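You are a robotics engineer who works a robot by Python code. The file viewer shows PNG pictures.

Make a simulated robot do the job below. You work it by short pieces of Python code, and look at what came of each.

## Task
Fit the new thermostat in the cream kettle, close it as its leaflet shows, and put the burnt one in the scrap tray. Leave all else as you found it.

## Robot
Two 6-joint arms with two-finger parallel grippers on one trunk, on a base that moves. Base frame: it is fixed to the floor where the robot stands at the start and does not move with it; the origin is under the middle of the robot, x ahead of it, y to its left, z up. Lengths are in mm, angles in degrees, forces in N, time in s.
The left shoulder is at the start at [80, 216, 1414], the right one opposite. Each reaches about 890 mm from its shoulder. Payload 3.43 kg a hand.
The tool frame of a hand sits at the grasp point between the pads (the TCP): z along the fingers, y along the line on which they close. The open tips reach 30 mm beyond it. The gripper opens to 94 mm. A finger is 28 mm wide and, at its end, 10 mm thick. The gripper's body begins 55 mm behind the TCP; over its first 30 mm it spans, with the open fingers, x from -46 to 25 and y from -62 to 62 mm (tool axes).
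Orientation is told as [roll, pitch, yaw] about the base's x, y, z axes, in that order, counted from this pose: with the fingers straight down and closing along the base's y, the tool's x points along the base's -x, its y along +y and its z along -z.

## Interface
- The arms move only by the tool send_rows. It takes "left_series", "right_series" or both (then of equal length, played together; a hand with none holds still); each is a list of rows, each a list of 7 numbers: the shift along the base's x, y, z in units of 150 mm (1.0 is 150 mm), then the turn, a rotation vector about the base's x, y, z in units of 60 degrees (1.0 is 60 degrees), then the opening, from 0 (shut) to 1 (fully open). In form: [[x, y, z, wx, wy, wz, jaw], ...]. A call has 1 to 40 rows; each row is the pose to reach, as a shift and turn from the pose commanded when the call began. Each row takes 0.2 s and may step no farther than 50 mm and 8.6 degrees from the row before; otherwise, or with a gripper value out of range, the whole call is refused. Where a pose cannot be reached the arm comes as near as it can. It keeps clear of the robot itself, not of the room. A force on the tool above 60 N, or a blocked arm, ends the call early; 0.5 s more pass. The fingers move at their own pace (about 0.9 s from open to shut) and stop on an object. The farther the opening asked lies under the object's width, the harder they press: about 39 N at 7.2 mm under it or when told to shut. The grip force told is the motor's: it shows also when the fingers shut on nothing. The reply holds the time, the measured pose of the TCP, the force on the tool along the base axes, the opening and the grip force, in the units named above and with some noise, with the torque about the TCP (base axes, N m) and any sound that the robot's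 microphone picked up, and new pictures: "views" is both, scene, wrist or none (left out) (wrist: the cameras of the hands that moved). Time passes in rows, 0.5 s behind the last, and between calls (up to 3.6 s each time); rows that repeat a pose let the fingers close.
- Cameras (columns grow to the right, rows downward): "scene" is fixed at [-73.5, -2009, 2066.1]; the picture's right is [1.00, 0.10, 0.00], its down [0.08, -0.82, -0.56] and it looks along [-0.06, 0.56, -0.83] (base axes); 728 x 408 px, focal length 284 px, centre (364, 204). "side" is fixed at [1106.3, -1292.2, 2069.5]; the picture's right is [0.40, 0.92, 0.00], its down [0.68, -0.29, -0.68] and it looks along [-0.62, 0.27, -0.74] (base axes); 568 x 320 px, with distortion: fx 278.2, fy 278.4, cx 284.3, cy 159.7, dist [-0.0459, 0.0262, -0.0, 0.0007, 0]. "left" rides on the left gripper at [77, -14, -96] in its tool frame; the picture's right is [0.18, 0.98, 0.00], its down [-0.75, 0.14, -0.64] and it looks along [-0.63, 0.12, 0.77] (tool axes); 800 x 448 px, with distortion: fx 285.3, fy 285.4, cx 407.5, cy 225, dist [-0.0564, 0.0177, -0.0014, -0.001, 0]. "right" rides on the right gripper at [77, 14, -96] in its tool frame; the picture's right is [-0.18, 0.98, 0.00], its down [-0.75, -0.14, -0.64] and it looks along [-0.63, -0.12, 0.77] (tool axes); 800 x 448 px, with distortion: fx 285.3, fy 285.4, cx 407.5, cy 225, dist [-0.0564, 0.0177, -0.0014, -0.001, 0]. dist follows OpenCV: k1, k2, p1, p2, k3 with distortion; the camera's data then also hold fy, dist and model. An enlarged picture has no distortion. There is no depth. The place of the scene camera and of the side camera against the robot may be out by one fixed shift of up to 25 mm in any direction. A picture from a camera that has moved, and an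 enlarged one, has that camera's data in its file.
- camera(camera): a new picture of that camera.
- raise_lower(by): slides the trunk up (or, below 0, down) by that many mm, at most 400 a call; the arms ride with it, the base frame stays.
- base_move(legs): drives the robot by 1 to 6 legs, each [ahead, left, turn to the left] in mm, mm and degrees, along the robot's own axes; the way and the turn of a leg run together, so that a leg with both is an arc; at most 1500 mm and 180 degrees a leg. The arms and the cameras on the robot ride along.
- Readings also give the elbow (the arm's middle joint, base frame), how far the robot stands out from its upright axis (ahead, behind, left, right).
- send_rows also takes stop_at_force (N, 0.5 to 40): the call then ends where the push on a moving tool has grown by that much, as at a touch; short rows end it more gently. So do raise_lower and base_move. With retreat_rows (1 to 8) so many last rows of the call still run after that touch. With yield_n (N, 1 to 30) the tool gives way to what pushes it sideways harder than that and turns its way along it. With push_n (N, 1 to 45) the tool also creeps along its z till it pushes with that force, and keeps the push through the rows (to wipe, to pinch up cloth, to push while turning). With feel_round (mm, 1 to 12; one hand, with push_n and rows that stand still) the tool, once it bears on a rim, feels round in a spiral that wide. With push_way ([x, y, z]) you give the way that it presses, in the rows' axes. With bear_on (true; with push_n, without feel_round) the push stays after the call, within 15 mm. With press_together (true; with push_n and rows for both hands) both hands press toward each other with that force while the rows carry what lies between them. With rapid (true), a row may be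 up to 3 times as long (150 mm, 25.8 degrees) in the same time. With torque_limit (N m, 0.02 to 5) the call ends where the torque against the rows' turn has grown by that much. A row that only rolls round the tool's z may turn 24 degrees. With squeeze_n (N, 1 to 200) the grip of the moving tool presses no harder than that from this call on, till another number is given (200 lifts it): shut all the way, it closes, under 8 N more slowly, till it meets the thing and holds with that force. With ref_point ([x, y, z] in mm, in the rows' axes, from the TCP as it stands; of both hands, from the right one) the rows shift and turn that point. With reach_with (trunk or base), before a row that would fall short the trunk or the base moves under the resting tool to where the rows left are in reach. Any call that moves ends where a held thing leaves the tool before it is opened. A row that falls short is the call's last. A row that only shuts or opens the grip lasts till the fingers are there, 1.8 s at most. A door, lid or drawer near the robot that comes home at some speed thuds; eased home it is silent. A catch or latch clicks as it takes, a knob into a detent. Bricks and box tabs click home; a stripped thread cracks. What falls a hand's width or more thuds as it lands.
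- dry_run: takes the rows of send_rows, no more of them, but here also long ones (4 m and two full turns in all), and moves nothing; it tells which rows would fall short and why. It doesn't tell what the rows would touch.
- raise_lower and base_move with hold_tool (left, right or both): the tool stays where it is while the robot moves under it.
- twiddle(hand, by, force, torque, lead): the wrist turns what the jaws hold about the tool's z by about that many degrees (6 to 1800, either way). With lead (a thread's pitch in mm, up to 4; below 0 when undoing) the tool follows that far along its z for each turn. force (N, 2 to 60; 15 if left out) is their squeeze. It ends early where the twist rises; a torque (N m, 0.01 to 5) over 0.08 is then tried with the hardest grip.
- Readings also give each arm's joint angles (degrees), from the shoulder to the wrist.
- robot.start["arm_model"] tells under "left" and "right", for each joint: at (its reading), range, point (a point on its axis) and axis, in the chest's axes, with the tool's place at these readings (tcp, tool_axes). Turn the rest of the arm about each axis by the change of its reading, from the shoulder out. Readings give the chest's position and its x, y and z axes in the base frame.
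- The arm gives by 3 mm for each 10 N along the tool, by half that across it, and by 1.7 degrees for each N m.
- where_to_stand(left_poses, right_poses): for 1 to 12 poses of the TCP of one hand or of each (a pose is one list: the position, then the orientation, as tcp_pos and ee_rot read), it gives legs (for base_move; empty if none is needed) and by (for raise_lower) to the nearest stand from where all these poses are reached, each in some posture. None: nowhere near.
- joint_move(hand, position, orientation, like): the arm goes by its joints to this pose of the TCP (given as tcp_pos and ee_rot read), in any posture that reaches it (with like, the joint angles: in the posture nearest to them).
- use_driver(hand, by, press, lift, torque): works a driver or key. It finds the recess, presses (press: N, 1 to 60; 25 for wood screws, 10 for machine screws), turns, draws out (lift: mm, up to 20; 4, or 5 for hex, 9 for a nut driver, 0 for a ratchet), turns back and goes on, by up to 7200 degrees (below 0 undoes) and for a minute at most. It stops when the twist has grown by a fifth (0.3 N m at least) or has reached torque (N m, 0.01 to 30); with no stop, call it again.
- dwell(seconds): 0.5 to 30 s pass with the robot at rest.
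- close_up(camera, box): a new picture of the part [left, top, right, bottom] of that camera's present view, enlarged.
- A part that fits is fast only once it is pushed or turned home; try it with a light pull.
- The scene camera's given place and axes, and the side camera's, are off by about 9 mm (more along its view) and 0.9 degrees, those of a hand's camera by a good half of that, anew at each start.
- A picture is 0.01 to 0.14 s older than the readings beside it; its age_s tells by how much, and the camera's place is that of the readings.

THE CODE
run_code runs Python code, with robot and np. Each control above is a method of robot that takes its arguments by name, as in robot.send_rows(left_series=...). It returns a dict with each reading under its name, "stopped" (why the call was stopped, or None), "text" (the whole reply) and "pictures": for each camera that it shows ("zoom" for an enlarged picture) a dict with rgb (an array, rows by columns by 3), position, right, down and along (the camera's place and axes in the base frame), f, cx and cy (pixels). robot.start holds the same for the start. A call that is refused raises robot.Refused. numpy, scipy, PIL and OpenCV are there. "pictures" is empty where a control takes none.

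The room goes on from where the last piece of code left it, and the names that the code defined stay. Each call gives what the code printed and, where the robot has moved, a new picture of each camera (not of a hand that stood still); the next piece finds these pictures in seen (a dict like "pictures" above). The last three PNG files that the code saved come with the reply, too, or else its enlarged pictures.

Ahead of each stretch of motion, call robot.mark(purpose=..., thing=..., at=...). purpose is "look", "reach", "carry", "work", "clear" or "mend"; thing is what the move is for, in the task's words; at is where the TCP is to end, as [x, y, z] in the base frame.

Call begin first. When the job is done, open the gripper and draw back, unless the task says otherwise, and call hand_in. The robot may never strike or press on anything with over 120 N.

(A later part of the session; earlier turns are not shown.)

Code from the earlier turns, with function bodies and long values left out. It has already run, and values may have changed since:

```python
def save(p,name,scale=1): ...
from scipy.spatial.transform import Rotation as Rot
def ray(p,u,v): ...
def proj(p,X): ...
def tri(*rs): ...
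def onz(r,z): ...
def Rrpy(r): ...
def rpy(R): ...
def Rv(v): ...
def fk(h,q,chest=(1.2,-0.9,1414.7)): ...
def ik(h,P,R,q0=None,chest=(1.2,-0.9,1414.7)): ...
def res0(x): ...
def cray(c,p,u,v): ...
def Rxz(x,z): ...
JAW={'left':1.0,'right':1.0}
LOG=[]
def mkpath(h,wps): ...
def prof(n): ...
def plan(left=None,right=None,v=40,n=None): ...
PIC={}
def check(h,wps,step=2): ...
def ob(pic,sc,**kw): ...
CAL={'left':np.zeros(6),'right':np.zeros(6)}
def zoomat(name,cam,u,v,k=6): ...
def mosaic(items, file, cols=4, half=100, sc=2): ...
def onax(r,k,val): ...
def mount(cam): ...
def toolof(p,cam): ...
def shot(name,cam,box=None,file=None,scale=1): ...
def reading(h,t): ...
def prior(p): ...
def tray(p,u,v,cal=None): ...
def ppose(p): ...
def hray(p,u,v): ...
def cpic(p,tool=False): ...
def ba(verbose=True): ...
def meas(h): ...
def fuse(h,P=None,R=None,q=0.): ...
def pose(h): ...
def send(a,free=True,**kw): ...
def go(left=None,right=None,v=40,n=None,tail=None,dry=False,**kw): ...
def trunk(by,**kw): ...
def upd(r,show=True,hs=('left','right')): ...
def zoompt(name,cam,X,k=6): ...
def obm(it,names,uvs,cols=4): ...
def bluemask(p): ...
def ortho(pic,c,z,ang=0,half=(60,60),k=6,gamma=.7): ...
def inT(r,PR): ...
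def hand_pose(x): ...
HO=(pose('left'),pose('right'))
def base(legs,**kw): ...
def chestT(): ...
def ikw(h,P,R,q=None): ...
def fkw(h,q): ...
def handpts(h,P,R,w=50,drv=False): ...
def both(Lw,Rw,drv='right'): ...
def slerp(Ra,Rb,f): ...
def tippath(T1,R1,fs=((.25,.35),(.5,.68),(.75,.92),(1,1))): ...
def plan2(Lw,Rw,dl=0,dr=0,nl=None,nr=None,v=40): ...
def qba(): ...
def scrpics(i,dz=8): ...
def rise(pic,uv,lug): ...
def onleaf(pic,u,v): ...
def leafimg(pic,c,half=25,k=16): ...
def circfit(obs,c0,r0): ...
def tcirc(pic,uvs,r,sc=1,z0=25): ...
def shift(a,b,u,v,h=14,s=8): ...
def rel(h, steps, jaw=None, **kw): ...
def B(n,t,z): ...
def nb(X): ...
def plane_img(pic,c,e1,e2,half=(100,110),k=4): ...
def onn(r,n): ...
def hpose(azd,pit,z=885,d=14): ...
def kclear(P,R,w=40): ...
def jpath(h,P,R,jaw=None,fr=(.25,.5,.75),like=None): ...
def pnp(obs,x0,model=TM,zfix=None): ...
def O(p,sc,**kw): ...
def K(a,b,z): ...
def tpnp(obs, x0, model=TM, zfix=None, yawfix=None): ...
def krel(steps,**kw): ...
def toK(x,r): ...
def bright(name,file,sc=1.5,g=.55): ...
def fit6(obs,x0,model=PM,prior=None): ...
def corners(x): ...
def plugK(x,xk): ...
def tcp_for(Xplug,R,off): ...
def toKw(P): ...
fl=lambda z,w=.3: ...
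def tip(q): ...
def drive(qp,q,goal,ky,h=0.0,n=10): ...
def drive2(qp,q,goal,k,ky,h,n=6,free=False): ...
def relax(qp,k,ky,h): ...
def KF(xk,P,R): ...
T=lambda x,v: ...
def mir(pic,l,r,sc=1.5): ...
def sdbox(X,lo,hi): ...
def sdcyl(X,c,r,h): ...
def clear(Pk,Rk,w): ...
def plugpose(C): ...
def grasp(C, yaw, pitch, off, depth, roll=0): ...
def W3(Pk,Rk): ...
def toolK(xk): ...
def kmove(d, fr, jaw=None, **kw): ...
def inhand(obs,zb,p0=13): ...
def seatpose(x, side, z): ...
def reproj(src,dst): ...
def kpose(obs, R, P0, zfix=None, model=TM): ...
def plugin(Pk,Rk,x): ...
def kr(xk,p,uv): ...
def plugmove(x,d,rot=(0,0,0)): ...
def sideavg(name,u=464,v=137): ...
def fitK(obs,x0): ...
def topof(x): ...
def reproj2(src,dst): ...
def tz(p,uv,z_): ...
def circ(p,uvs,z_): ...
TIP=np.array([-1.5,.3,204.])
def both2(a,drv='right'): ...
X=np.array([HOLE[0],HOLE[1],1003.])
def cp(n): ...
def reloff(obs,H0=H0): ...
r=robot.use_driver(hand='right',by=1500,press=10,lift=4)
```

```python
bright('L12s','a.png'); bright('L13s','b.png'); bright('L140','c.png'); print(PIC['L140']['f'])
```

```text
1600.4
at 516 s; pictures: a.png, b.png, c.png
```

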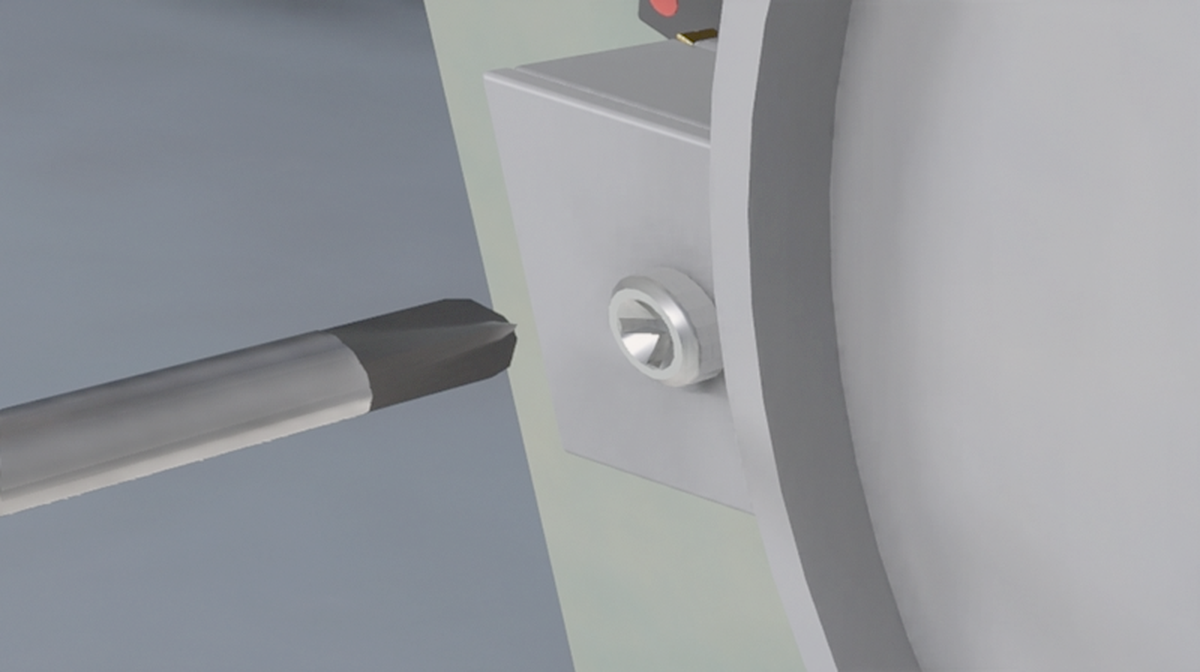

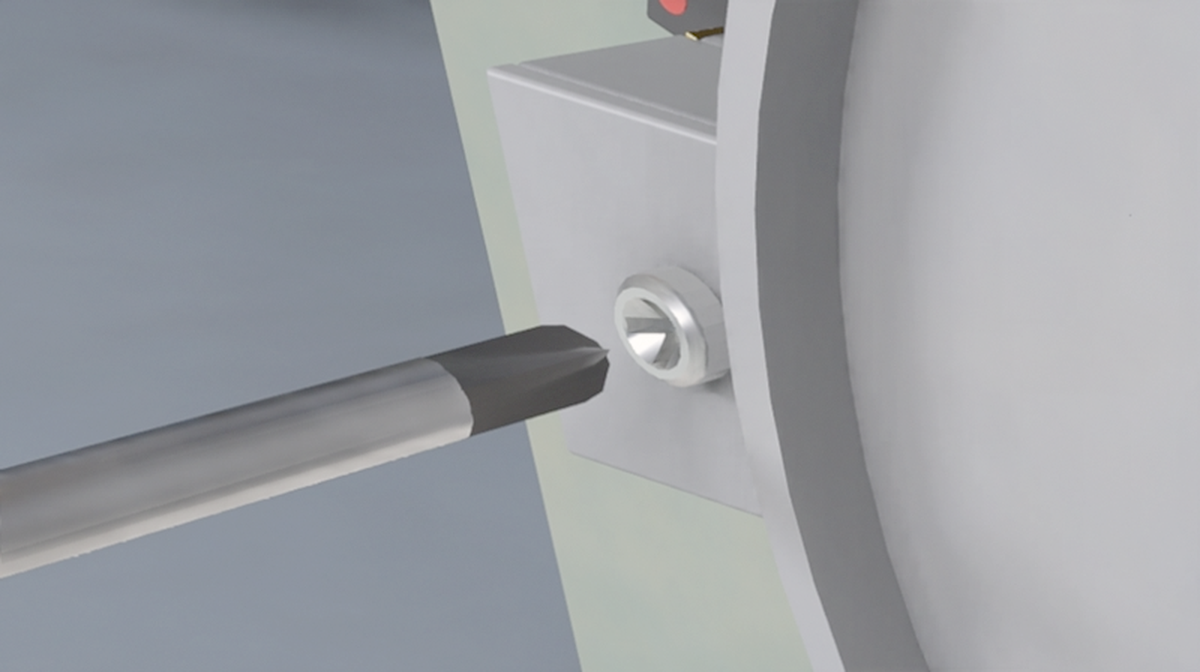

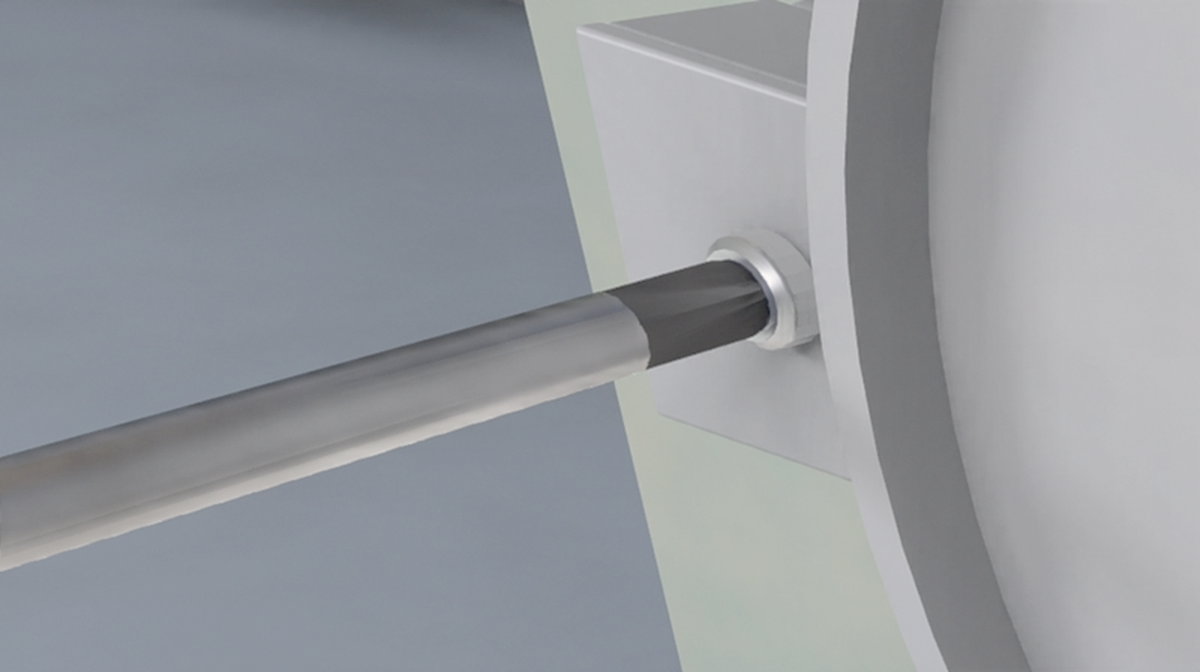

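```python
(PLh,RLh),(PRh,RRh)=HO
relP=RLh.T@(PRh-PLh); relR=RLh.T@RRh; print(relP,relR)
# measured pair at the hand-over
def lp(l,h): return np.array(l[h+'_tcp_pos']),Rrpy(l[h+'_ee_rot'])
a_,b_=lp(LOG[10],'left'),lp(LOG[10],'right'); print(a_[1].T@(b_[0]-a_[0]), a_[1].T@b_[1])
rng={h:np.array(robot.start['arm_model'][h]['range']) for h in CAL}
def marg(h,q):
    q=np.array(q); m=np.minimum(q-rng[h][:,0],rng[h][:,1]-q); m[2]=99; return m.min()
def ang(A,B): return np.degrees(np.linalg.norm(Rot.from_matrix(A@B.T).as_rotvec()))
PLc,RLc=pose('left'); PRc,RRc=pose('right'); PLf=np.array([616-66,522-172,1050.]); RLf=Rrpy([0,0,-59])
res=[]
import itertools,time
t0=time.time()
for yaw,tilt,x,y,z in itertools.product((0,15,30,45),(0,12),(380,430),(-190,-110,-30,40),(1150,)):
    d=RRh[:,2]; ax=np.cross(d,[0,0,-1.]); ax/=np.linalg.norm(ax)
    Q=Rv(np.array([0,0,yaw*1.]))@Rv(ax*tilt); RLx=Q@RLh; PLx=np.array([x,y,z*1.]); PRx=PLx+RLx@relP; RRx=RLx@relR
    ql,el=ikw('left',PLx,RLx,[-14,1,0,121,42,-83,-80]); qp,ep=ikw('left',PLx-60*RLx[:,2],RLx,ql)
    qr,er=ikw('right',PRx,RRx,[-6,0,0,133,34,-98,12]); qq,eq=ikw('right',PRx-62*RRx[:,2],RRx,qr)
    if max(el,ep,er,eq)>.5: continue
    m=min(marg('left',ql),marg('left',qp),marg('right',qr),marg('right',qq))
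    c=max(np.linalg.norm(PLx-60*RLx[:,2]-PLc),5.5*ang(RLx,RLc))+max(np.linalg.norm(PRx-PRc),5.5*ang(RRx,RRc))+max(np.linalg.norm(PLx-PLf),5.5*ang(RLx,RLf))
    res.append((round(c),yaw,tilt,x,y,z,round(m),np.round(ql),np.round(qr),(PRx+RRx@TIP).round()))
for x in sorted(res,key=lambda x:x[0])[:25]: print(x)
print(time.time()-t0)
```

```text
[-48.27  -1.53  12.62] [[-0.    0.06  1.  ]
 [-1.   -0.   -0.  ]
 [ 0.   -1.    0.06]]
[-45.61  -1.95  11.29] [[-0.    0.07  1.  ]
 [-1.   -0.   -0.  ]
 [ 0.   -1.    0.07]]
(1073, 45, 12, 430, 40, 1150, 2, array([ 18., -12.,   0., 127.,  43., -68., -70.]), array([ -32.,   35.,    0.,   85.,   32., -104.,  -11.]), array([ 426.,  118., 1014.]))
(1099, 30, 12, 430, 40, 1150, 5, array([ 23.,  -6.,   0., 121.,  55., -82., -82.]), array([ -34.,   30.,    0.,   94.,   27., -100.,    4.]), array([ 446.,  117., 1014.]))
(1115, 30, 12, 380, 40, 1150, 2, array([ 27., -13.,   0., 128.,  57., -85., -85.]), array([ -37.,   24.,    0.,  104.,   26., -103.,    8.]), array([ 396.,  117., 1014.]))
(1143, 45, 0, 430, 40, 1150, 7, array([ 13., -11.,   0., 130.,  30., -72., -69.]), array([-28.,  31.,   0.,  85.,  44., -97., -14.]), array([ 420.,  144., 1033.]))
(1163, 45, 0, 380, 40, 1150, 1, array([ 16., -19.,   0., 137.,  33., -72., -72.]), array([-30.,  24.,   0.,  96.,  43., -98.,  -9.]), array([ 370.,  144., 1033.]))
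(1178, 30, 0, 430, 40, 1150, 14, array([ 19.,  -6.,   0., 125.,  44., -83., -84.]), array([-30.,  24.,   0.,  96.,  36., -91.,   0.]), array([ 448.,  143., 1033.]))
(1180, 15, 12, 380, 40, 1150, 4, array([ 29.,  -5.,   0., 121.,  64., -99., -92.]), array([ -41.,   21.,    0.,  110.,   16., -100.,   23.]), array([ 415.,  110., 1014.]))
(1180, 15, 12, 430, 40, 1150, 7, array([ 25.,   2.,   0., 113.,  63., -95., -90.]), array([-37.,  26.,   0., 101.,  18., -97.,  19.]), array([ 465.,  110., 1014.]))
(1198, 30, 0, 380, 40, 1150, 7, array([ 23., -13.,   0., 132.,  46., -85., -87.]), array([-33.,  18.,   0., 106.,  35., -92.,   4.]), array([ 398.,  143., 1033.]))
(1207, 45, 0, 430, -30, 1150, 3, array([ -2., -12.,   0., 131.,  18., -66., -56.]), array([ -20.,   27.,    0.,   92.,   47., -104.,  -17.]), array([ 420.,   74., 1033.]))
(1220, 15, 12, 430, -30, 1150, 2, array([ 14.,  -2.,   0., 117.,  58., -87., -85.]), array([ -29.,   21.,    0.,  109.,   22., -103.,   14.]), array([ 465.,   40., 1014.]))
(1242, 30, 0, 430, -30, 1150, 9, array([  6.,  -8.,   0., 128.,  36., -75., -75.]), array([-22.,  20.,   0., 103.,  40., -97.,  -3.]), array([ 448.,   73., 1033.]))
(1243, 15, 0, 430, 40, 1150, 11, array([ 23.,   1.,   0., 119.,  54., -95., -95.]), array([-34.,  19.,   0., 105.,  26., -85.,  16.]), array([ 474.,  135., 1033.]))
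(1259, 30, 0, 380, -30, 1150, 3, array([  7., -16.,   0., 135.,  37., -75., -76.]), array([-25.,  13.,   0., 113.,  39., -98.,   0.]), array([ 398.,   73., 1033.]))
(1262, 15, 0, 380, 40, 1150, 7, array([ 26.,  -6.,   0., 126.,  55., -98., -96.]), array([-38.,  13.,   0., 113.,  23., -86.,  20.]), array([ 424.,  135., 1033.]))
(1306, 15, 0, 430, -30, 1150, 15, array([ 11.,  -2.,   0., 122.,  48., -87., -88.]), array([-26.,  14.,   0., 112.,  31., -90.,  11.]), array([ 474.,   65., 1033.]))
(1309, 0, 12, 430, 40, 1150, 0, array([  25.,    9.,    0.,  104.,   68., -107.,  -98.]), array([-41.,  23.,   0., 105.,   8., -96.,  34.]), array([ 482.,   98., 1014.]))
(1316, 0, 12, 430, -30, 1150, 4, array([ 16.,   5.,   0., 109.,  65., -99., -93.]), array([ -34.,   18.,    0.,  114.,   12., -100.,   29.]), array([ 482.,   28., 1014.]))
(1317, 30, 0, 430, -110, 1150, 2, array([-11.,  -7.,   0., 127.,  24., -68., -62.]), array([ -12.,   16.,    0.,  108.,   45., -104.,   -8.]), array([ 448.,   -7., 1033.]))
(1323, 15, 0, 380, -30, 1150, 10, array([ 13., -10.,   0., 130.,  49., -88., -89.]), array([-29.,   8.,   0., 121.,  29., -91.,  14.]), array([ 424.,   65., 1033.]))
(1331, 30, 0, 380, -110, 1150, 1, array([-13., -16.,   0., 134.,  22., -67., -60.]), array([ -13.,   10.,    0.,  118.,   45., -105.,   -6.]), array([ 398.,   -7., 1033.]))
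(1333, 0, 12, 380, -30, 1150, 1, array([  18.,   -2.,    0.,  118.,   66., -102.,  -93.]), array([ -38.,   12.,    0.,  122.,   10., -102.,   33.]), array([ 432.,   28., 1014.]))
(1376, 0, 0, 430, 40, 1150, 1, array([  24.,    7.,    0.,  111.,   60., -106., -104.]), array([-40.,  15.,   0., 110.,  12., -81.,  32.]), array([ 497.,  121., 1033.]))
(1381, 15, 0, 430, -110, 1150, 9, array([ -4.,  -3.,   0., 123.,  39., -78., -79.]), array([-14.,  10.,   0., 118.,  37., -96.,   4.]), array([ 474.,  -15., 1033.]))
(1395, 15, 0, 380, -110, 1150, 7, array([ -5., -11.,   0., 131.,  39., -78., -78.]), array([-17.,   3.,   0., 126.,  36., -97.,   7.]), array([ 424.,  -15., 1033.]))
2.9198715686798096
at 516 s; pictures: none, as the robot has not moved
```

```python
RLx=Rv(np.array([0,0,30.]))@RLh; PLx=np.array([440,25,1175.]); relP2=np.array([-48.3,-0.8,12.8]); PRx=PLx+RLx@relP2; RRx=RLx@relR
Ppre=PLx-65*RLx[:,2]
print(Ppre,PRx,rpy(RLx),rpy(RRx))
PLc,RLc=pose('left'); PRc,RRc=pose('right')
Lw=[(PLc+np.array([-25,-25,60]),slerp(RLc,RLx,.33),.3),(PLc+np.array([-50,-70,125]),slerp(RLc,RLx,.68),.45),(Ppre,RLx,.55)]
Rw=[(PRc+[0,0,10],RRc,0),(PRc+[0,0,25],RRc,0),(np.array([492,20,1226.]),slerp(RRc,RRx,.25),0),(np.array([465,0,1218.]),slerp(RRc,RRx,.65),0),(PRx,RRx,0)]
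a=plan2(Lw,Rw,nl=20,nr=20)
print(robot.dry_run(**a)['text']); both2(a); check('left',Lw,3); check('right',Rw,3)
```

```text
[ 397.04   57.65 1211.25] [ 447.33  -17.97 1199.43] [ 41.93 -41.45 -90.84] [ 36.35 -29.91  30.11]
every row is in reach
(77, [507.0, 32.0, 995.0], [449.0, 180.0, 1055.0])
(77, [507.0, 32.0, 1005.0], [446.0, 178.0, 1062.0])
(79, [506.0, 34.0, 1019.0], [442.0, 174.0, 1072.0])
(78, [504.0, 41.0, 1023.0], [438.0, 170.0, 1082.0])
(77, [501.0, 48.0, 1026.0], [434.0, 166.0, 1092.0])
(77, [499.0, 55.0, 1028.0], [429.0, 161.0, 1102.0])
(78, [496.0, 61.0, 1031.0], [425.0, 156.0, 1113.0])
(74, [493.0, 68.0, 1032.0], [421.0, 150.0, 1123.0])
(69, [489.0, 74.0, 1034.0], [416.0, 144.0, 1134.0])
(64, [485.0, 80.0, 1036.0], [411.0, 137.0, 1146.0])
(61, [482.0, 86.0, 1038.0], [407.0, 129.0, 1156.0])
(58, [478.0, 92.0, 1041.0], [403.0, 121.0, 1166.0])
(55, [475.0, 97.0, 1044.0], [401.0, 113.0, 1175.0])
(53, [472.0, 103.0, 1047.0], [400.0, 105.0, 1183.0])
(45, [469.0, 108.0, 1049.0], [399.0, 96.0, 1190.0])
(38, [466.0, 113.0, 1052.0], [398.0, 87.0, 1196.0])
(31, [463.0, 117.0, 1055.0], [398.0, 78.0, 1202.0])
(24, [460.0, 121.0, 1057.0], [397.0, 68.0, 1207.0])
(19, [458.0, 124.0, 1059.0], [397.0, 61.0, 1210.0])
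(17, [457.0, 125.0, 1060.0], [397.0, 58.0, 1211.0])
0 [ 449.  180. 1056.] [  26.1   17.3    0.    94.1   21.1 -111.1   -0.4] 0.0 dk 59.0
3 [ 435.  168. 1088.] [  26.1   11.9    0.   107.2   22.8 -110.2  -14.1] 0.0 dk 56.0
6 [ 420.  149. 1125.] [  26.6    6.5    0.   119.4   26.9 -107.9  -29.5] 0.0 dk 58.0
9 [ 404.  123. 1164.] [  27.2    1.9    0.   129.6   33.2 -105.2  -44.5] 0.0 dk 70.0
12 [ 399.   93. 1192.] [  26.8   -1.4    0.   134.6   40.2 -100.4  -60.7] 0.0 dk 83.0
15 [ 397.   62. 1210.] [ 25.4  -3.7   0.  136.3  46.7 -95.8 -76.1] 0.0 dk 101.0
16 [ 397.   58. 1211.] [ 25.1  -3.9   0.  136.3  47.5 -95.2 -78.2] 0.0 dk 104.0
0 [ 506.   31. 1203.] [ -40.4   58.9    0.    48.7    0.  -107.3    5. ] 0.0 dk 101.0
3 [ 484.   14. 1225.] [ -36.4   46.3    0.    76.6   13.4 -110.8    5.4] 0.0 dk 113.0
6 [ 455.  -10. 1209.] [ -30.1   31.     0.    95.3   31.5 -100.3    3.8] 0.0 dk 138.0
8 [ 447.  -18. 1199.] [-27.7  26.2   0.   98.1  37.7 -94.8   1. ] 0.0 dk 147.0
at 516 s; pictures: scene, side
```

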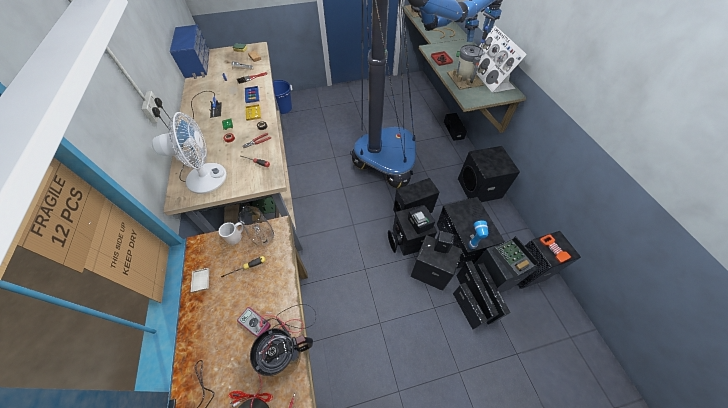

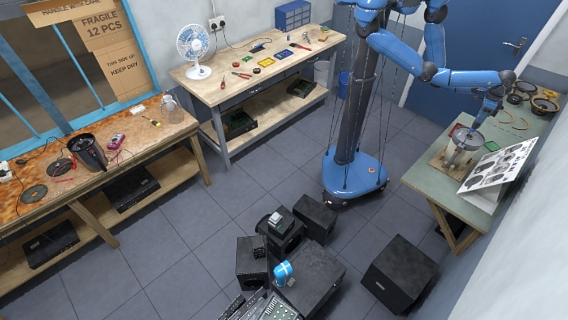

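```python
robot.mark(purpose='carry',thing='screwdriver',at=[float(x) for x in PRx])
r=send(a)
shot('L141','left',None,'a.png',1.5); shot('R141','right',None,'b.png',1.5); sideavg('S141',463,142)
PL_,RL_=pose('left'); PR_,RR_=pose('right'); print(RL_.T@(PR_-PL_), RL_.T@RR_)
```

```text
t 520.3 stopped None chest [-64.6, -170.1, 1502.8]
  left [397.2, 59.0, 1212.2] [41.4, -41.6, -90.7] F [-0.2, 0.0, -0.2] T [0.02, -0.03, -0.01] w 50.2 g 0.0 q [25.6, -3.7, 0.0, 136.2, 47.9, -95.9, -78.0]
  right [447.4, -17.5, 1198.4] [36.5, -30.0, 29.9] F [-0.8, 0.4, -1.4] T [-0.05, -0.01, 0.0] w 28.9 g 39.0 q [-27.9, 26.1, 0.0, 97.9, 37.6, -94.3, 0.9]
  est left [ 396.83   58.09 1211.73] [ 41.44 -41.55 -90.7 ] meas [ 396.82   58.13 1211.77]
  est right [ 447.17  -17.72 1198.71] [ 36.36 -29.93  30.04] meas [ 447.12  -17.64 1198.47]
[-47.63  -1.04  78.62] [[-0.    0.06  1.  ]
 [-1.   -0.01  0.  ]
 [ 0.01 -1.    0.06]]
at 520 s; pictures: scene, right, left, side, a.png, b.png, c.png
```

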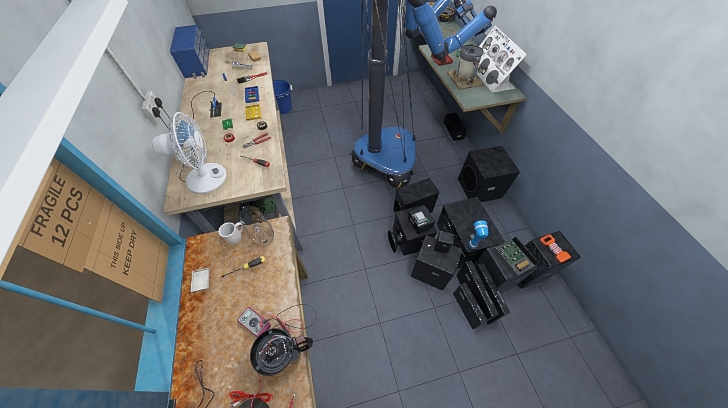

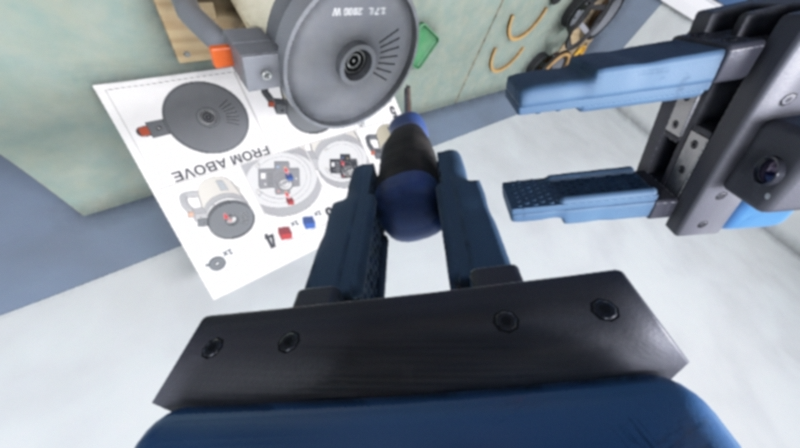

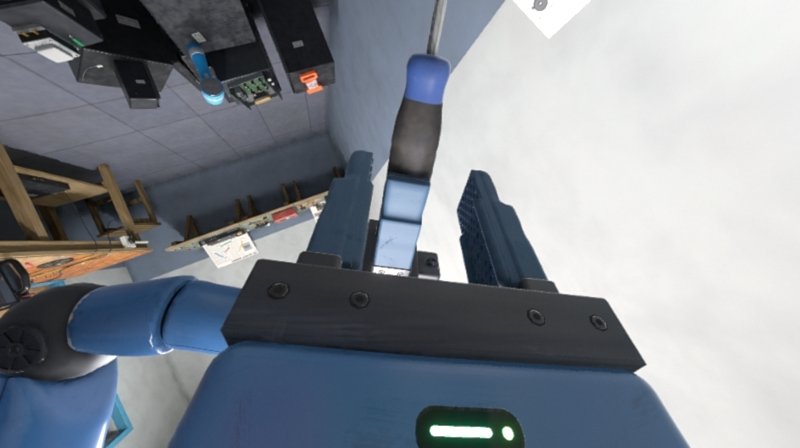

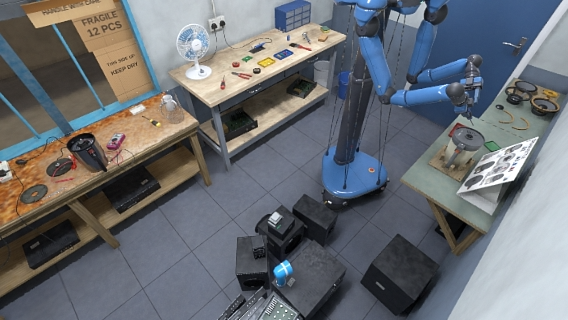

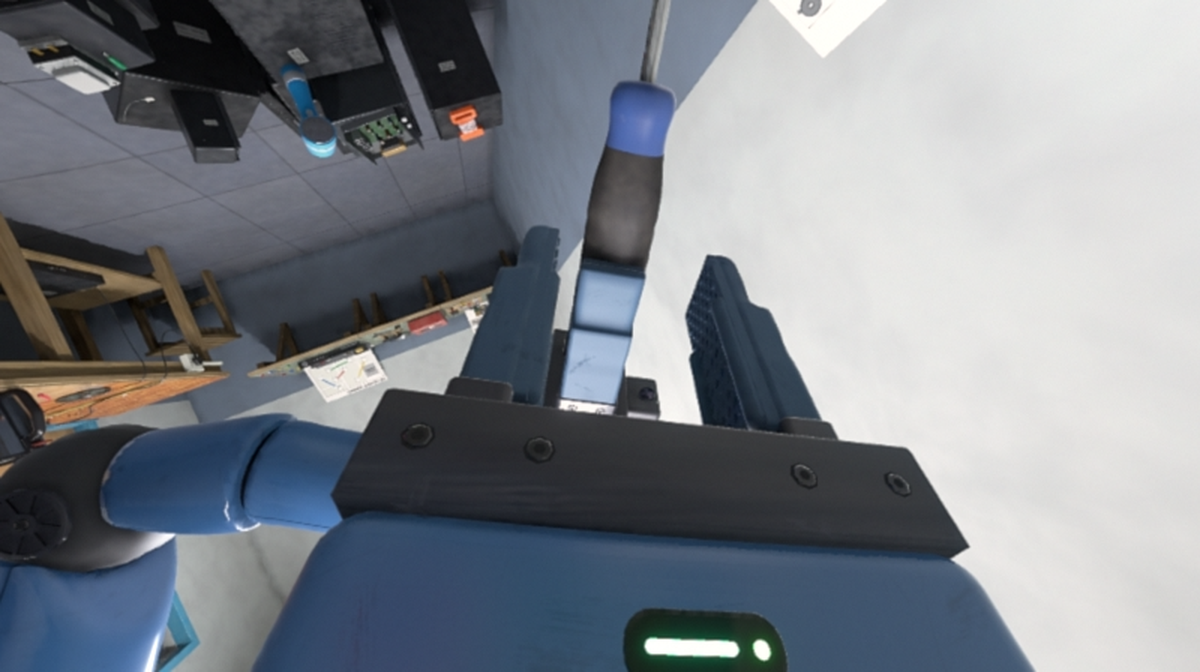

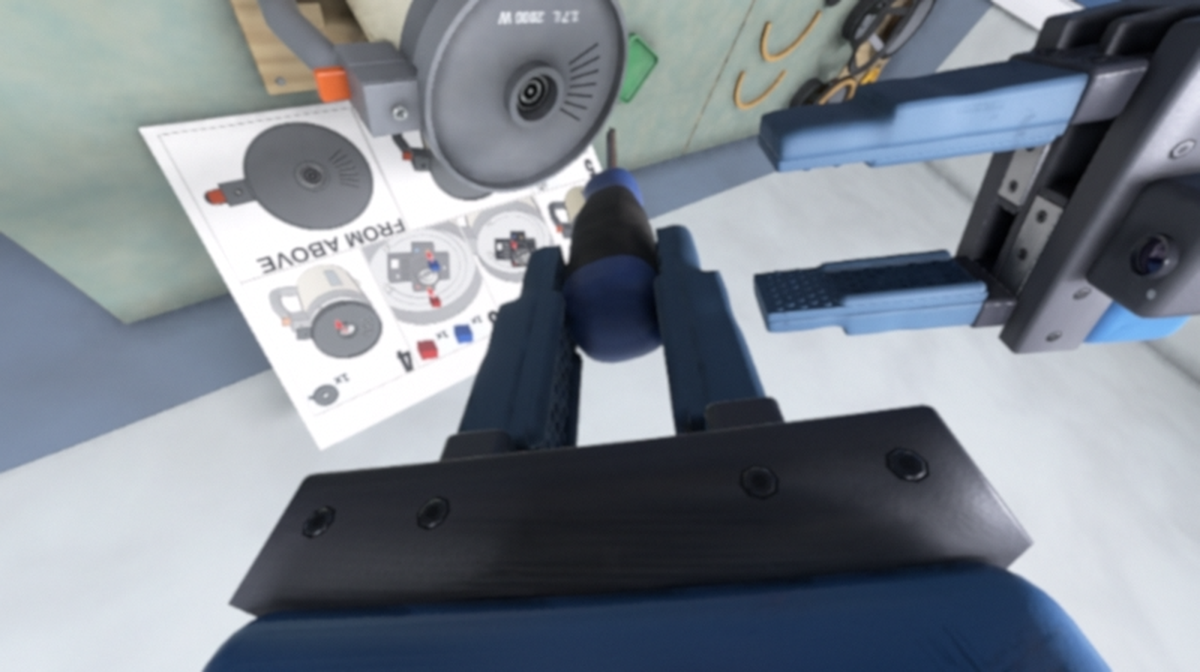

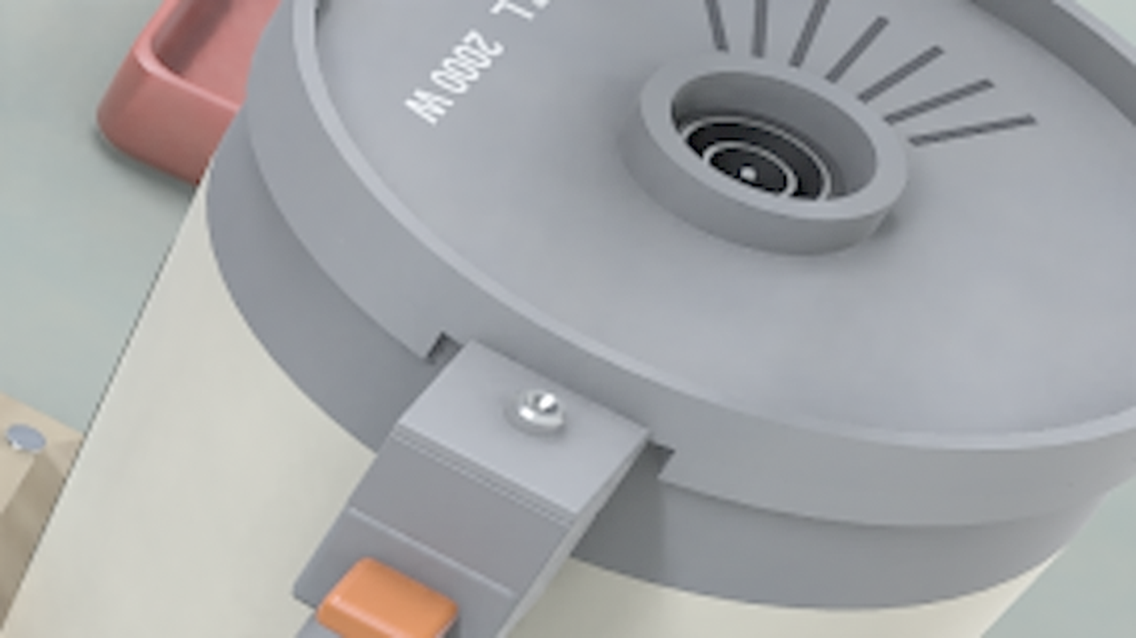

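```python
for uv,z in [((660,5),86),((647,83),85),((643,100),85),((635,152),83),((624,210),82),((615,255),81),((611,266),60)]:
    print(uv,tz('L141',uv,z))
print([ (n,p['t']) for n,p in PIC.items() if p.get('cam')=='left' and p.get('t',99)<30])
```

```text
(660, 5) [78.46 -2.34 86.  ]
(647, 83) [53.68 -1.27 85.  ]
(643, 100) [47.55 -1.44 85.  ]
(635, 152) [28.01 -0.46 83.  ]
(624, 210) [ 2.55  0.05 82.  ]
(615, 255) [-20.18   0.26  81.  ]
(611, 266) [-14.4   -2.88  60.  ]
[('z5', 0), ('z6', 0), ('z11', 0), ('L0', 0), ('L1', 4.2), ('L1d', 4.2), ('L1g', 4.2), ('L1b', 4.2), ('L1t', 4.2), ('bsleft0', 4.2), ('bsleft1', 4.2), ('bsleft2', 4.2), ('bsleft3', 4.2), ('ftleft0', 4.2), ('ftleft1', 4.2), ('L2', 6.3), ('L2d', 6.3), ('L2sBL', 6.3), ('L2h1', 6.3), ('L3d', 8.4), ('L4d', 10.0), ('L4', 10.0), ('L5d', 14.1), ('L6d', 15.4), ('L7d', 18.6), ('L7', 18.6), ('L7sBL', 18.6), ('L7sFL', 18.6), ('L7sBR', 18.6), ('L7h1', 18.6), ('L8', 22.5), ('L8d', 22.5), ('L10', 27.8), ('L10d', 27.8)]
at 520 s; pictures: none, as the robot has not moved
```

```python
PL_,RL_=pose('left'); Pg=PL_+RL_@np.array([2,-0.2,65.5])
robot.mark(purpose='reach',thing='screwdriver',at=[float(x) for x in Pg])
a=plan(left=[(Pg,RL_,.55)],n=7); last=a['left_series'][-1]
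a['left_series']+= [last[:6]+[0],last[:6]+[0]]
assert robot.dry_run(**a)['text'].startswith('every')
r=send(a,squeeze_n=200); print(r['right_contact_force'],r['right_width'])
shot('L142','left',None,'a.png',1.5); save(PIC['L8'],'b.png',1.5)
```

```text
t 523.2 stopped None chest [-64.7, -170.1, 1502.8]
  left [439.6, 27.0, 1173.0] [41.4, -41.7, -90.5] F [2.6, -1.0, 1.0] T [0.0, 0.0, 0.04] w 32.6 g 39.3 q [16.4, -3.0, 0.0, 127.4, 42.2, -85.0, -78.6]
  * left_mean force: [2.34, 0.29, 0.87]
  * right_mean force: [-2.01, -0.36, -1.44]
  est left [ 439.61   26.48 1173.07] [ 41.38 -41.62 -90.56] meas [ 439.57   26.54 1172.69]
[-1.9, -0.2, -1.7] 28.9
at 523 s; pictures: scene, left, side, a.png, b.png
```

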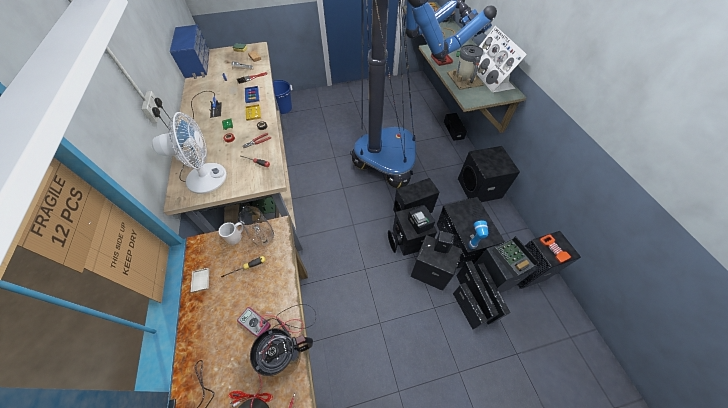

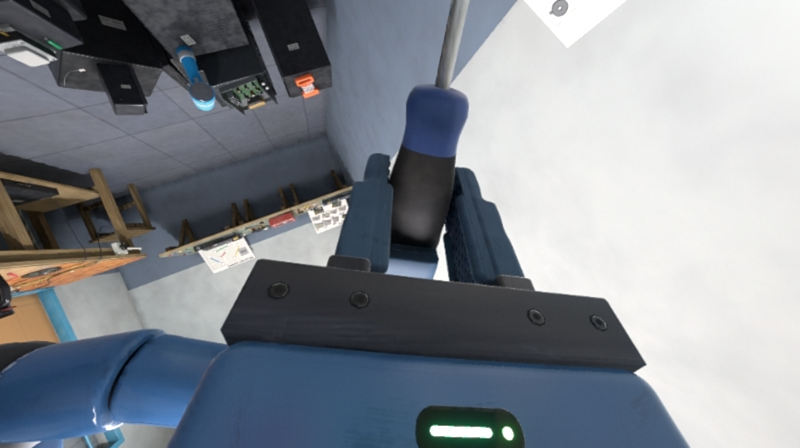

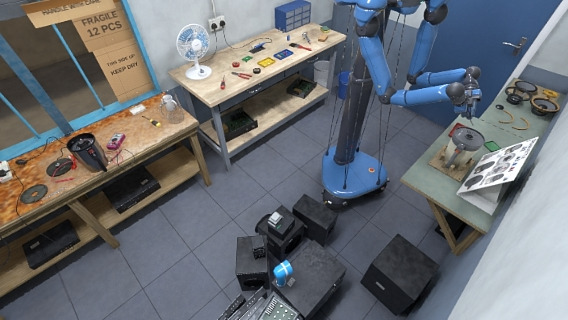

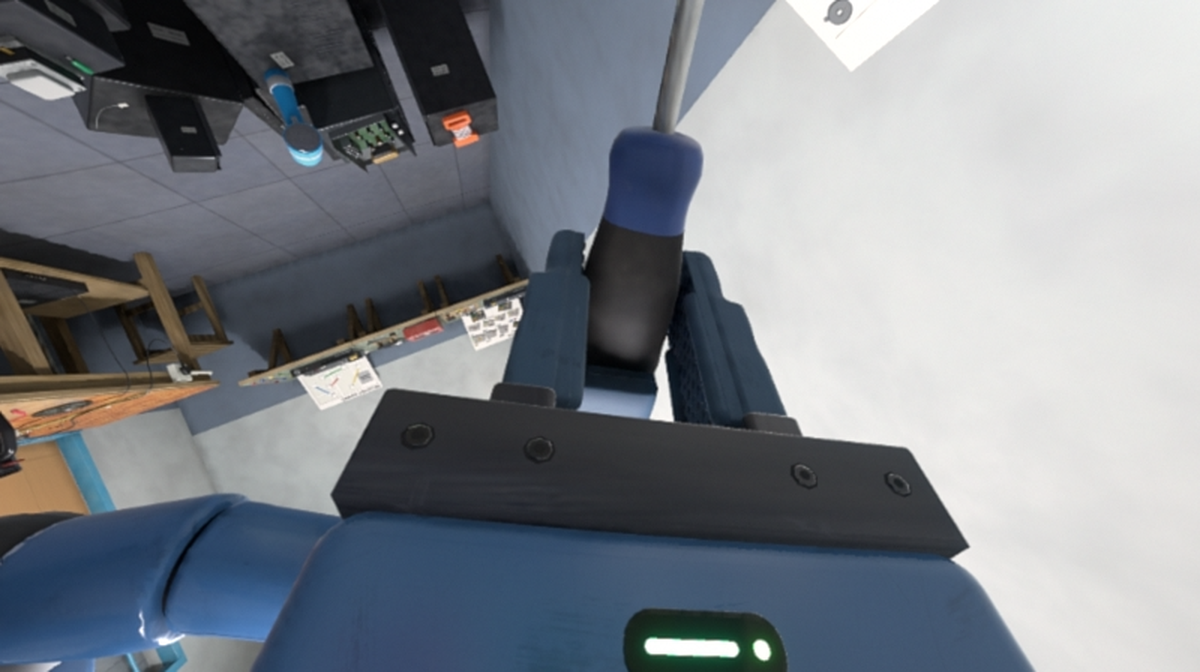

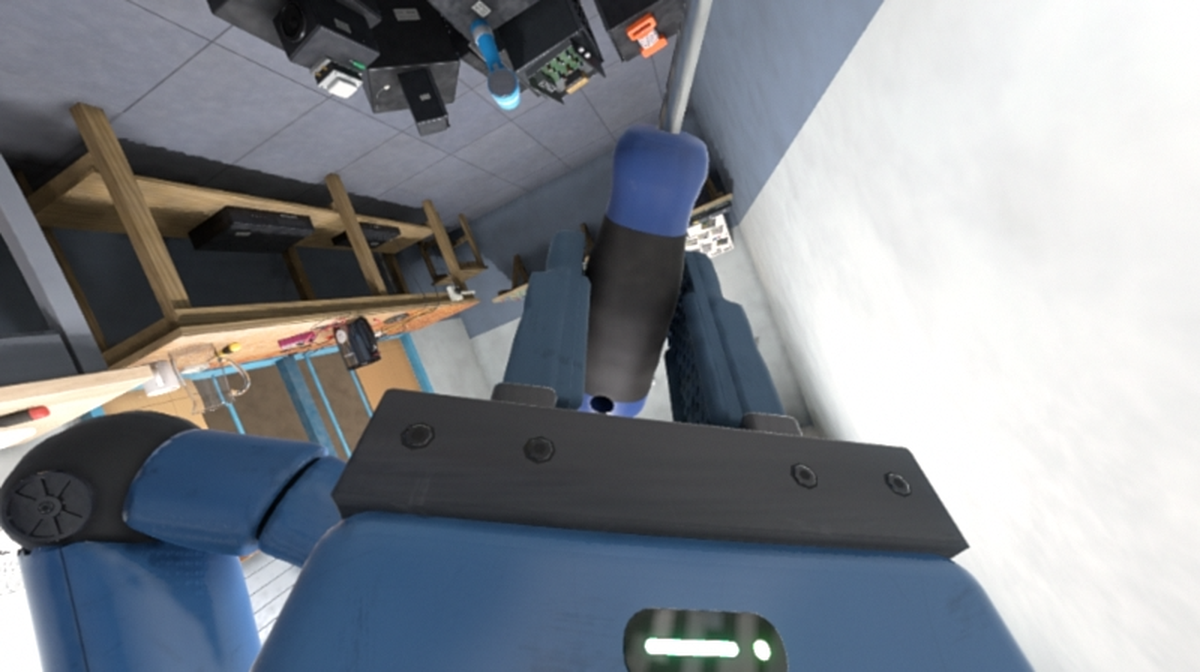

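```python
PL_,RL_=pose('left'); PR_,RR_=pose('right')
Rrest=Rrpy([30,-30,5]); Prest=np.array([365,-300,1235.])
Rw=[(PR_-30*RR_[:,2],RR_,.55),(PR_-60*RR_[:,2],RR_,.55),(np.array([410,-170,1255.]),slerp(RR_,Rrest,.5),.55),(Prest,Rrest,.55)]
RLf=Rrpy([0,0,-58.7]); PLf=np.array([616-65.9-1.8,523-172.1+2.1,1085.])
Lw=[(np.array([470,130,1160.]),slerp(RL_,RLf,.4),0),(np.array([510,245,1125.]),slerp(RL_,RLf,.78),0),(PLf,RLf,0)]
j0=JAW['right']; JAW['right']=.55
a=plan2(Lw,Rw,dl=5,dr=2,nl=16,nr=14); JAW['right']=j0
print(a['right_series'][:3]); print(robot.dry_run(**a)['text']); both2(a,'left'); check('left',Lw,3); check('right',Rw,3)
```

```text
[[0, 0, 0, 0, 0, 0, 0.55], [0, 0, 0, 0, 0, 0, 0.55], [-0.0029909259946938813, -0.041793465124679026, 0.04082811440227929, 0.0, 0.0, 0.0, 0.55]]
every row is in reach
(1, [571.0, -74.0, 1061.0], [440.0, 26.0, 1173.0])
(1, [571.0, -74.0, 1061.0], [440.0, 26.0, 1173.0])
(10, [571.0, -74.0, 1061.0], [440.0, 26.0, 1173.0])
(27, [571.0, -74.0, 1061.0], [440.0, 26.0, 1173.0])
(41, [571.0, -74.0, 1061.0], [440.0, 26.0, 1173.0])
(65, [571.0, -65.0, 1056.0], [441.0, 33.0, 1173.0])
(96, [570.0, -46.0, 1046.0], [445.0, 47.0, 1172.0])
(134, [568.0, -17.0, 1032.0], [451.0, 69.0, 1170.0])
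(175, [566.0, 14.0, 1017.0], [458.0, 91.0, 1167.0])
(219, [564.0, 45.0, 1003.0], [465.0, 113.0, 1163.0])
(265, [561.0, 77.0, 989.0], [472.0, 137.0, 1159.0])
(310, [557.0, 110.0, 976.0], [480.0, 160.0, 1153.0])
(356, [553.0, 143.0, 961.0], [488.0, 184.0, 1146.0])
(403, [550.0, 175.0, 948.0], [497.0, 209.0, 1138.0])
(442, [547.0, 207.0, 935.0], [506.0, 233.0, 1129.0])
(474, [546.0, 238.0, 924.0], [514.0, 257.0, 1121.0])
(498, [545.0, 268.0, 914.0], [523.0, 281.0, 1112.0])
(522, [546.0, 297.0, 904.0], [531.0, 305.0, 1103.0])
(546, [547.0, 325.0, 894.0], [540.0, 329.0, 1094.0])
(562, [548.0, 344.0, 888.0], [545.0, 345.0, 1088.0])
(570, [548.0, 353.0, 885.0], [548.0, 353.0, 1085.0])
0 [ 442.   36. 1173.] [ 17.2  -1.3   0.  126.8  40.9 -87.8 -77.7] 0.0 dk 96.0
3 [ 466.  118. 1162.] [  22.    11.7    0.   117.6   30.5 -105.1  -75.6] 0.0 dk 12.0
6 [ 500.  218. 1134.] [  25.2   26.     0.    96.1   14.9 -112.2  -81.1] 0.0 dk 95.0
9 [ 536.  320. 1098.] [  28.8   41.2    0.    64.1    2.8 -103.6  -87.5] 0.0 dk 202.0
11 [ 548.  353. 1085.] [ 30.1  48.4   0.   48.3  -0.  -96.7 -88.7] 0.0 dk 238.0
0 [ 446.  -27. 1208.] [-26.8  26.2   0.   99.9  38.3 -96.5   1.5] 0.0 dk 157.0
3 [ 430. -116. 1252.] [ -18.3   22.6    0.   116.3   40.7 -108.3    7.6] 0.0 dk 247.0
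6 [ 391. -227. 1251.] [  -6.6   12.     0.   135.1   38.2 -114.7   12.7] 0.0 dk 364.0
7 [ 378. -264. 1244.] [  -1.2    8.     0.   139.    38.5 -115.    11.2] 2.1 dk 403.0
8 [ 369. -288. 1238.] [   2.8    5.3    0.   141.1   38.8 -115.     9.6] 3.0 dk 428.0
9 [ 365. -300. 1235.] [   5.     4.     0.   141.9   39.  -115.     8.6] 3.1 dk 441.0
at 523 s; pictures: scene, side
```

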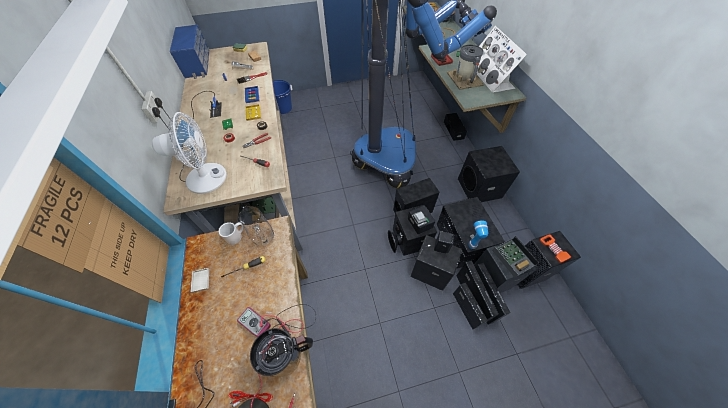

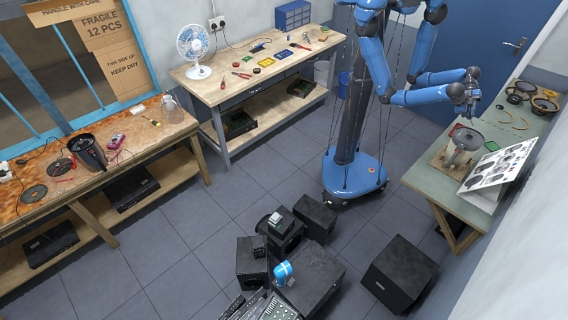

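```python
Rrest=Rrpy([35,-32,8]); Prest=np.array([375,-320,1200.])
Rw=[(PR_-30*RR_[:,2],RR_,.55),(PR_-58*RR_[:,2],RR_,.55),(np.array([415,-175,1238.]),slerp(RR_,Rrest,.5),.55),(Prest,Rrest,.55)]
j0=JAW['right']; JAW['right']=.55
a=plan2(Lw,Rw,dl=6,dr=2,nl=15,nr=14); check('right',Rw,3); JAW['right']=j0
t=robot.dry_run(**a)['text']; print(t); assert t.startswith('every')
robot.mark(purpose='carry',thing='screwdriver',at=[616,523,810])
r=send(a)
shot('L143','left',None,'a.png',1.5)
```

```text
0 [ 447.  -27. 1207.] [-26.9  26.2   0.   99.7  38.2 -96.4   1.5] 0.0 dk 156.0
3 [ 434. -111. 1239.] [ -18.2   22.     0.   113.7   41.9 -106.1    4.6] 0.0 dk 241.0
6 [ 404. -218. 1233.] [  -5.3   11.3    0.   129.1   43.3 -109.8    6.1] 0.0 dk 352.0
9 [ 378. -309. 1204.] [  10.1    2.5    0.   133.9   46.9 -110.4   -1.8] 0.0 dk 446.0
10 [ 375. -320. 1200.] [  12.2    1.5    0.   134.1   47.3 -110.5   -3.2] 0.0 dk 458.0
every row is in reach
t 528.4 stopped None chest [-64.8, -170.0, 1502.8]
  left [548.2, 352.7, 1083.5] [0.5, -0.2, -58.8] F [0.1, 0.0, -0.2] T [-0.06, -0.02, -0.01] w 32.6 g 38.9 q [30.1, 48.2, 0.0, 48.4, 0.1, -96.2, -88.8]
  right [373.5, -321.0, 1200.1] [34.6, -32.1, 8.2] F [0.9, 1.0, -0.6] T [-0.01, 0.02, 0.0] w 51.6 g 0.2 q [12.1, 1.5, 0.0, 134.4, 47.1, -110.7, -3.2]
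  est left [ 549.02  352.66 1083.99] [  0.41  -0.1  -58.83] meas [ 549.08  352.63 1083.91]
  est right [ 373.79 -320.59 1200.58] [ 34.68 -32.07   8.29] meas [ 373.64 -320.67 1200.65]
at 528 s; pictures: scene, right, left, side, a.png
```

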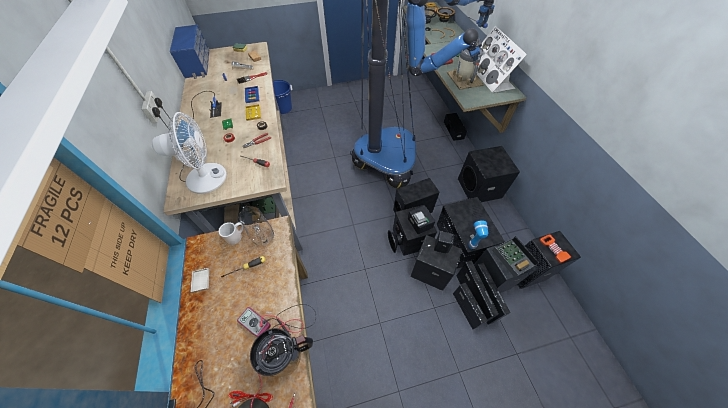

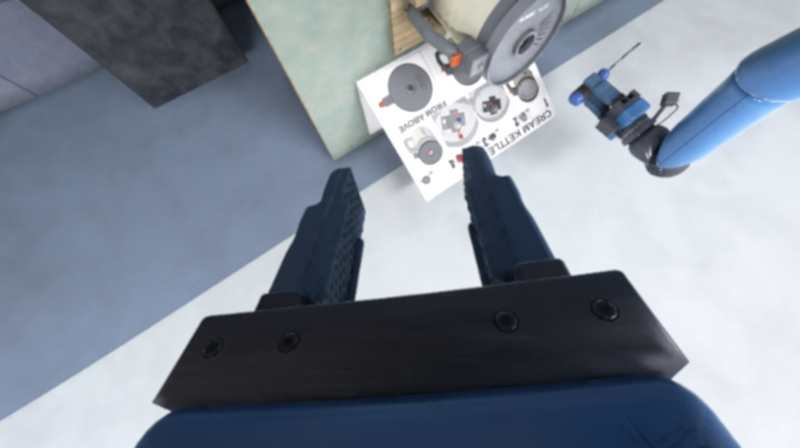

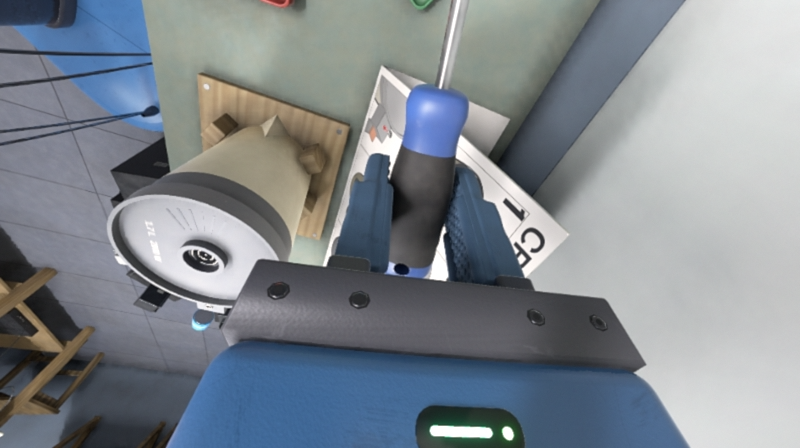

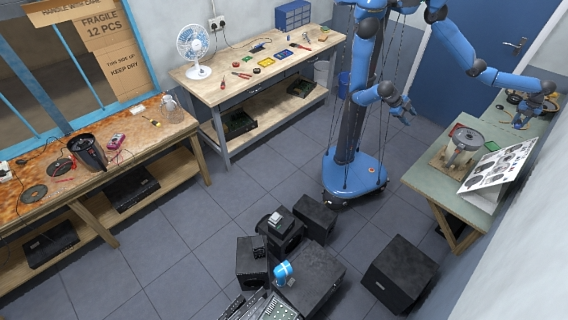

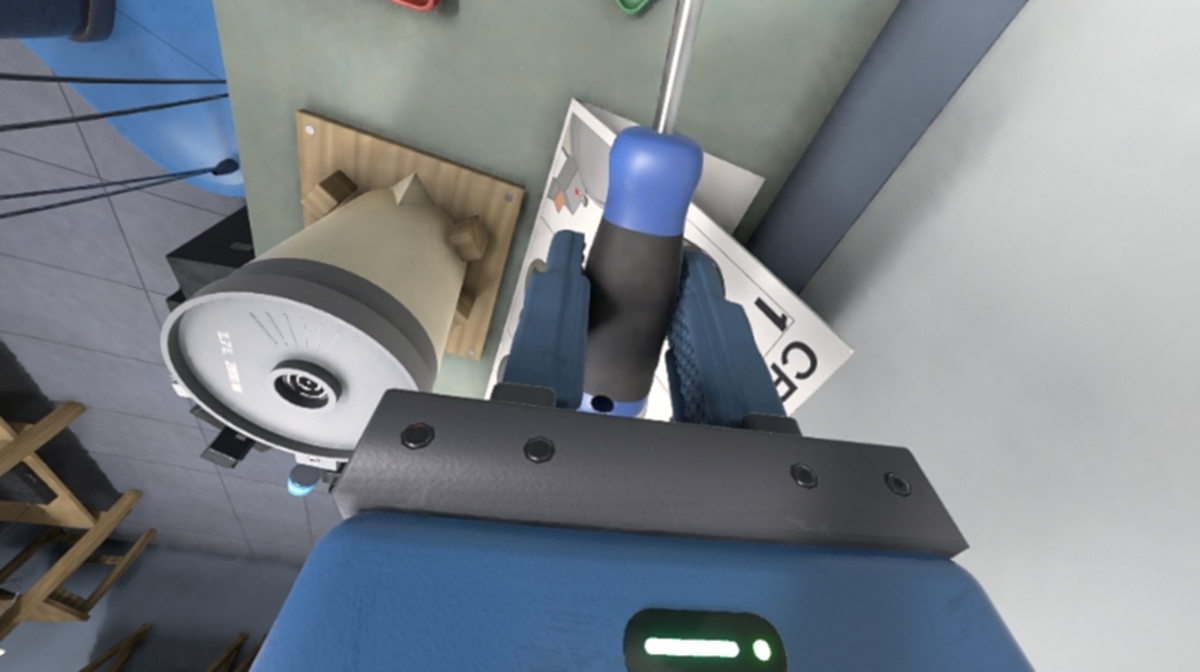

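```python
r=base([[67.5,170,0]])
shot('L144','left',None,'a.png',1.5); save(PIC['L7'],'b.png',1.5); save(PIC['L1'],'c.png',1.5)
print(pose('left')[0],rpy(pose('left')[1]),pose('right')[0])
```

```text
t 530.6 stopped None chest [5.9, 10.9, 1503.7]
  left [618.9, 533.7, 1082.7] [0.0, -0.1, -58.9] F [-0.7, 0.3, 0.0] T [-0.04, -0.02, 0.02] w 32.6 g 38.5 q [30.1, 48.3, 0.0, 48.1, 0.1, -96.3, -88.8]
  right [443.6, -139.7, 1202.3] [34.5, -32.1, 8.3] F [-0.4, -0.4, -0.3] T [-0.03, 0.02, 0.0] w 51.6 g 0.1 q [12.1, 1.5, 0.0, 134.4, 47.1, -110.7, -3.2]
[-0.7, 7.5, -0.3]
[ 618.33  532.75 1082.25] [ -0.03  -0.13 -58.88] [ 443.07 -140.61 1202.19]
at 531 s; pictures: scene, right, left, side, a.png, b.png, c.png
```

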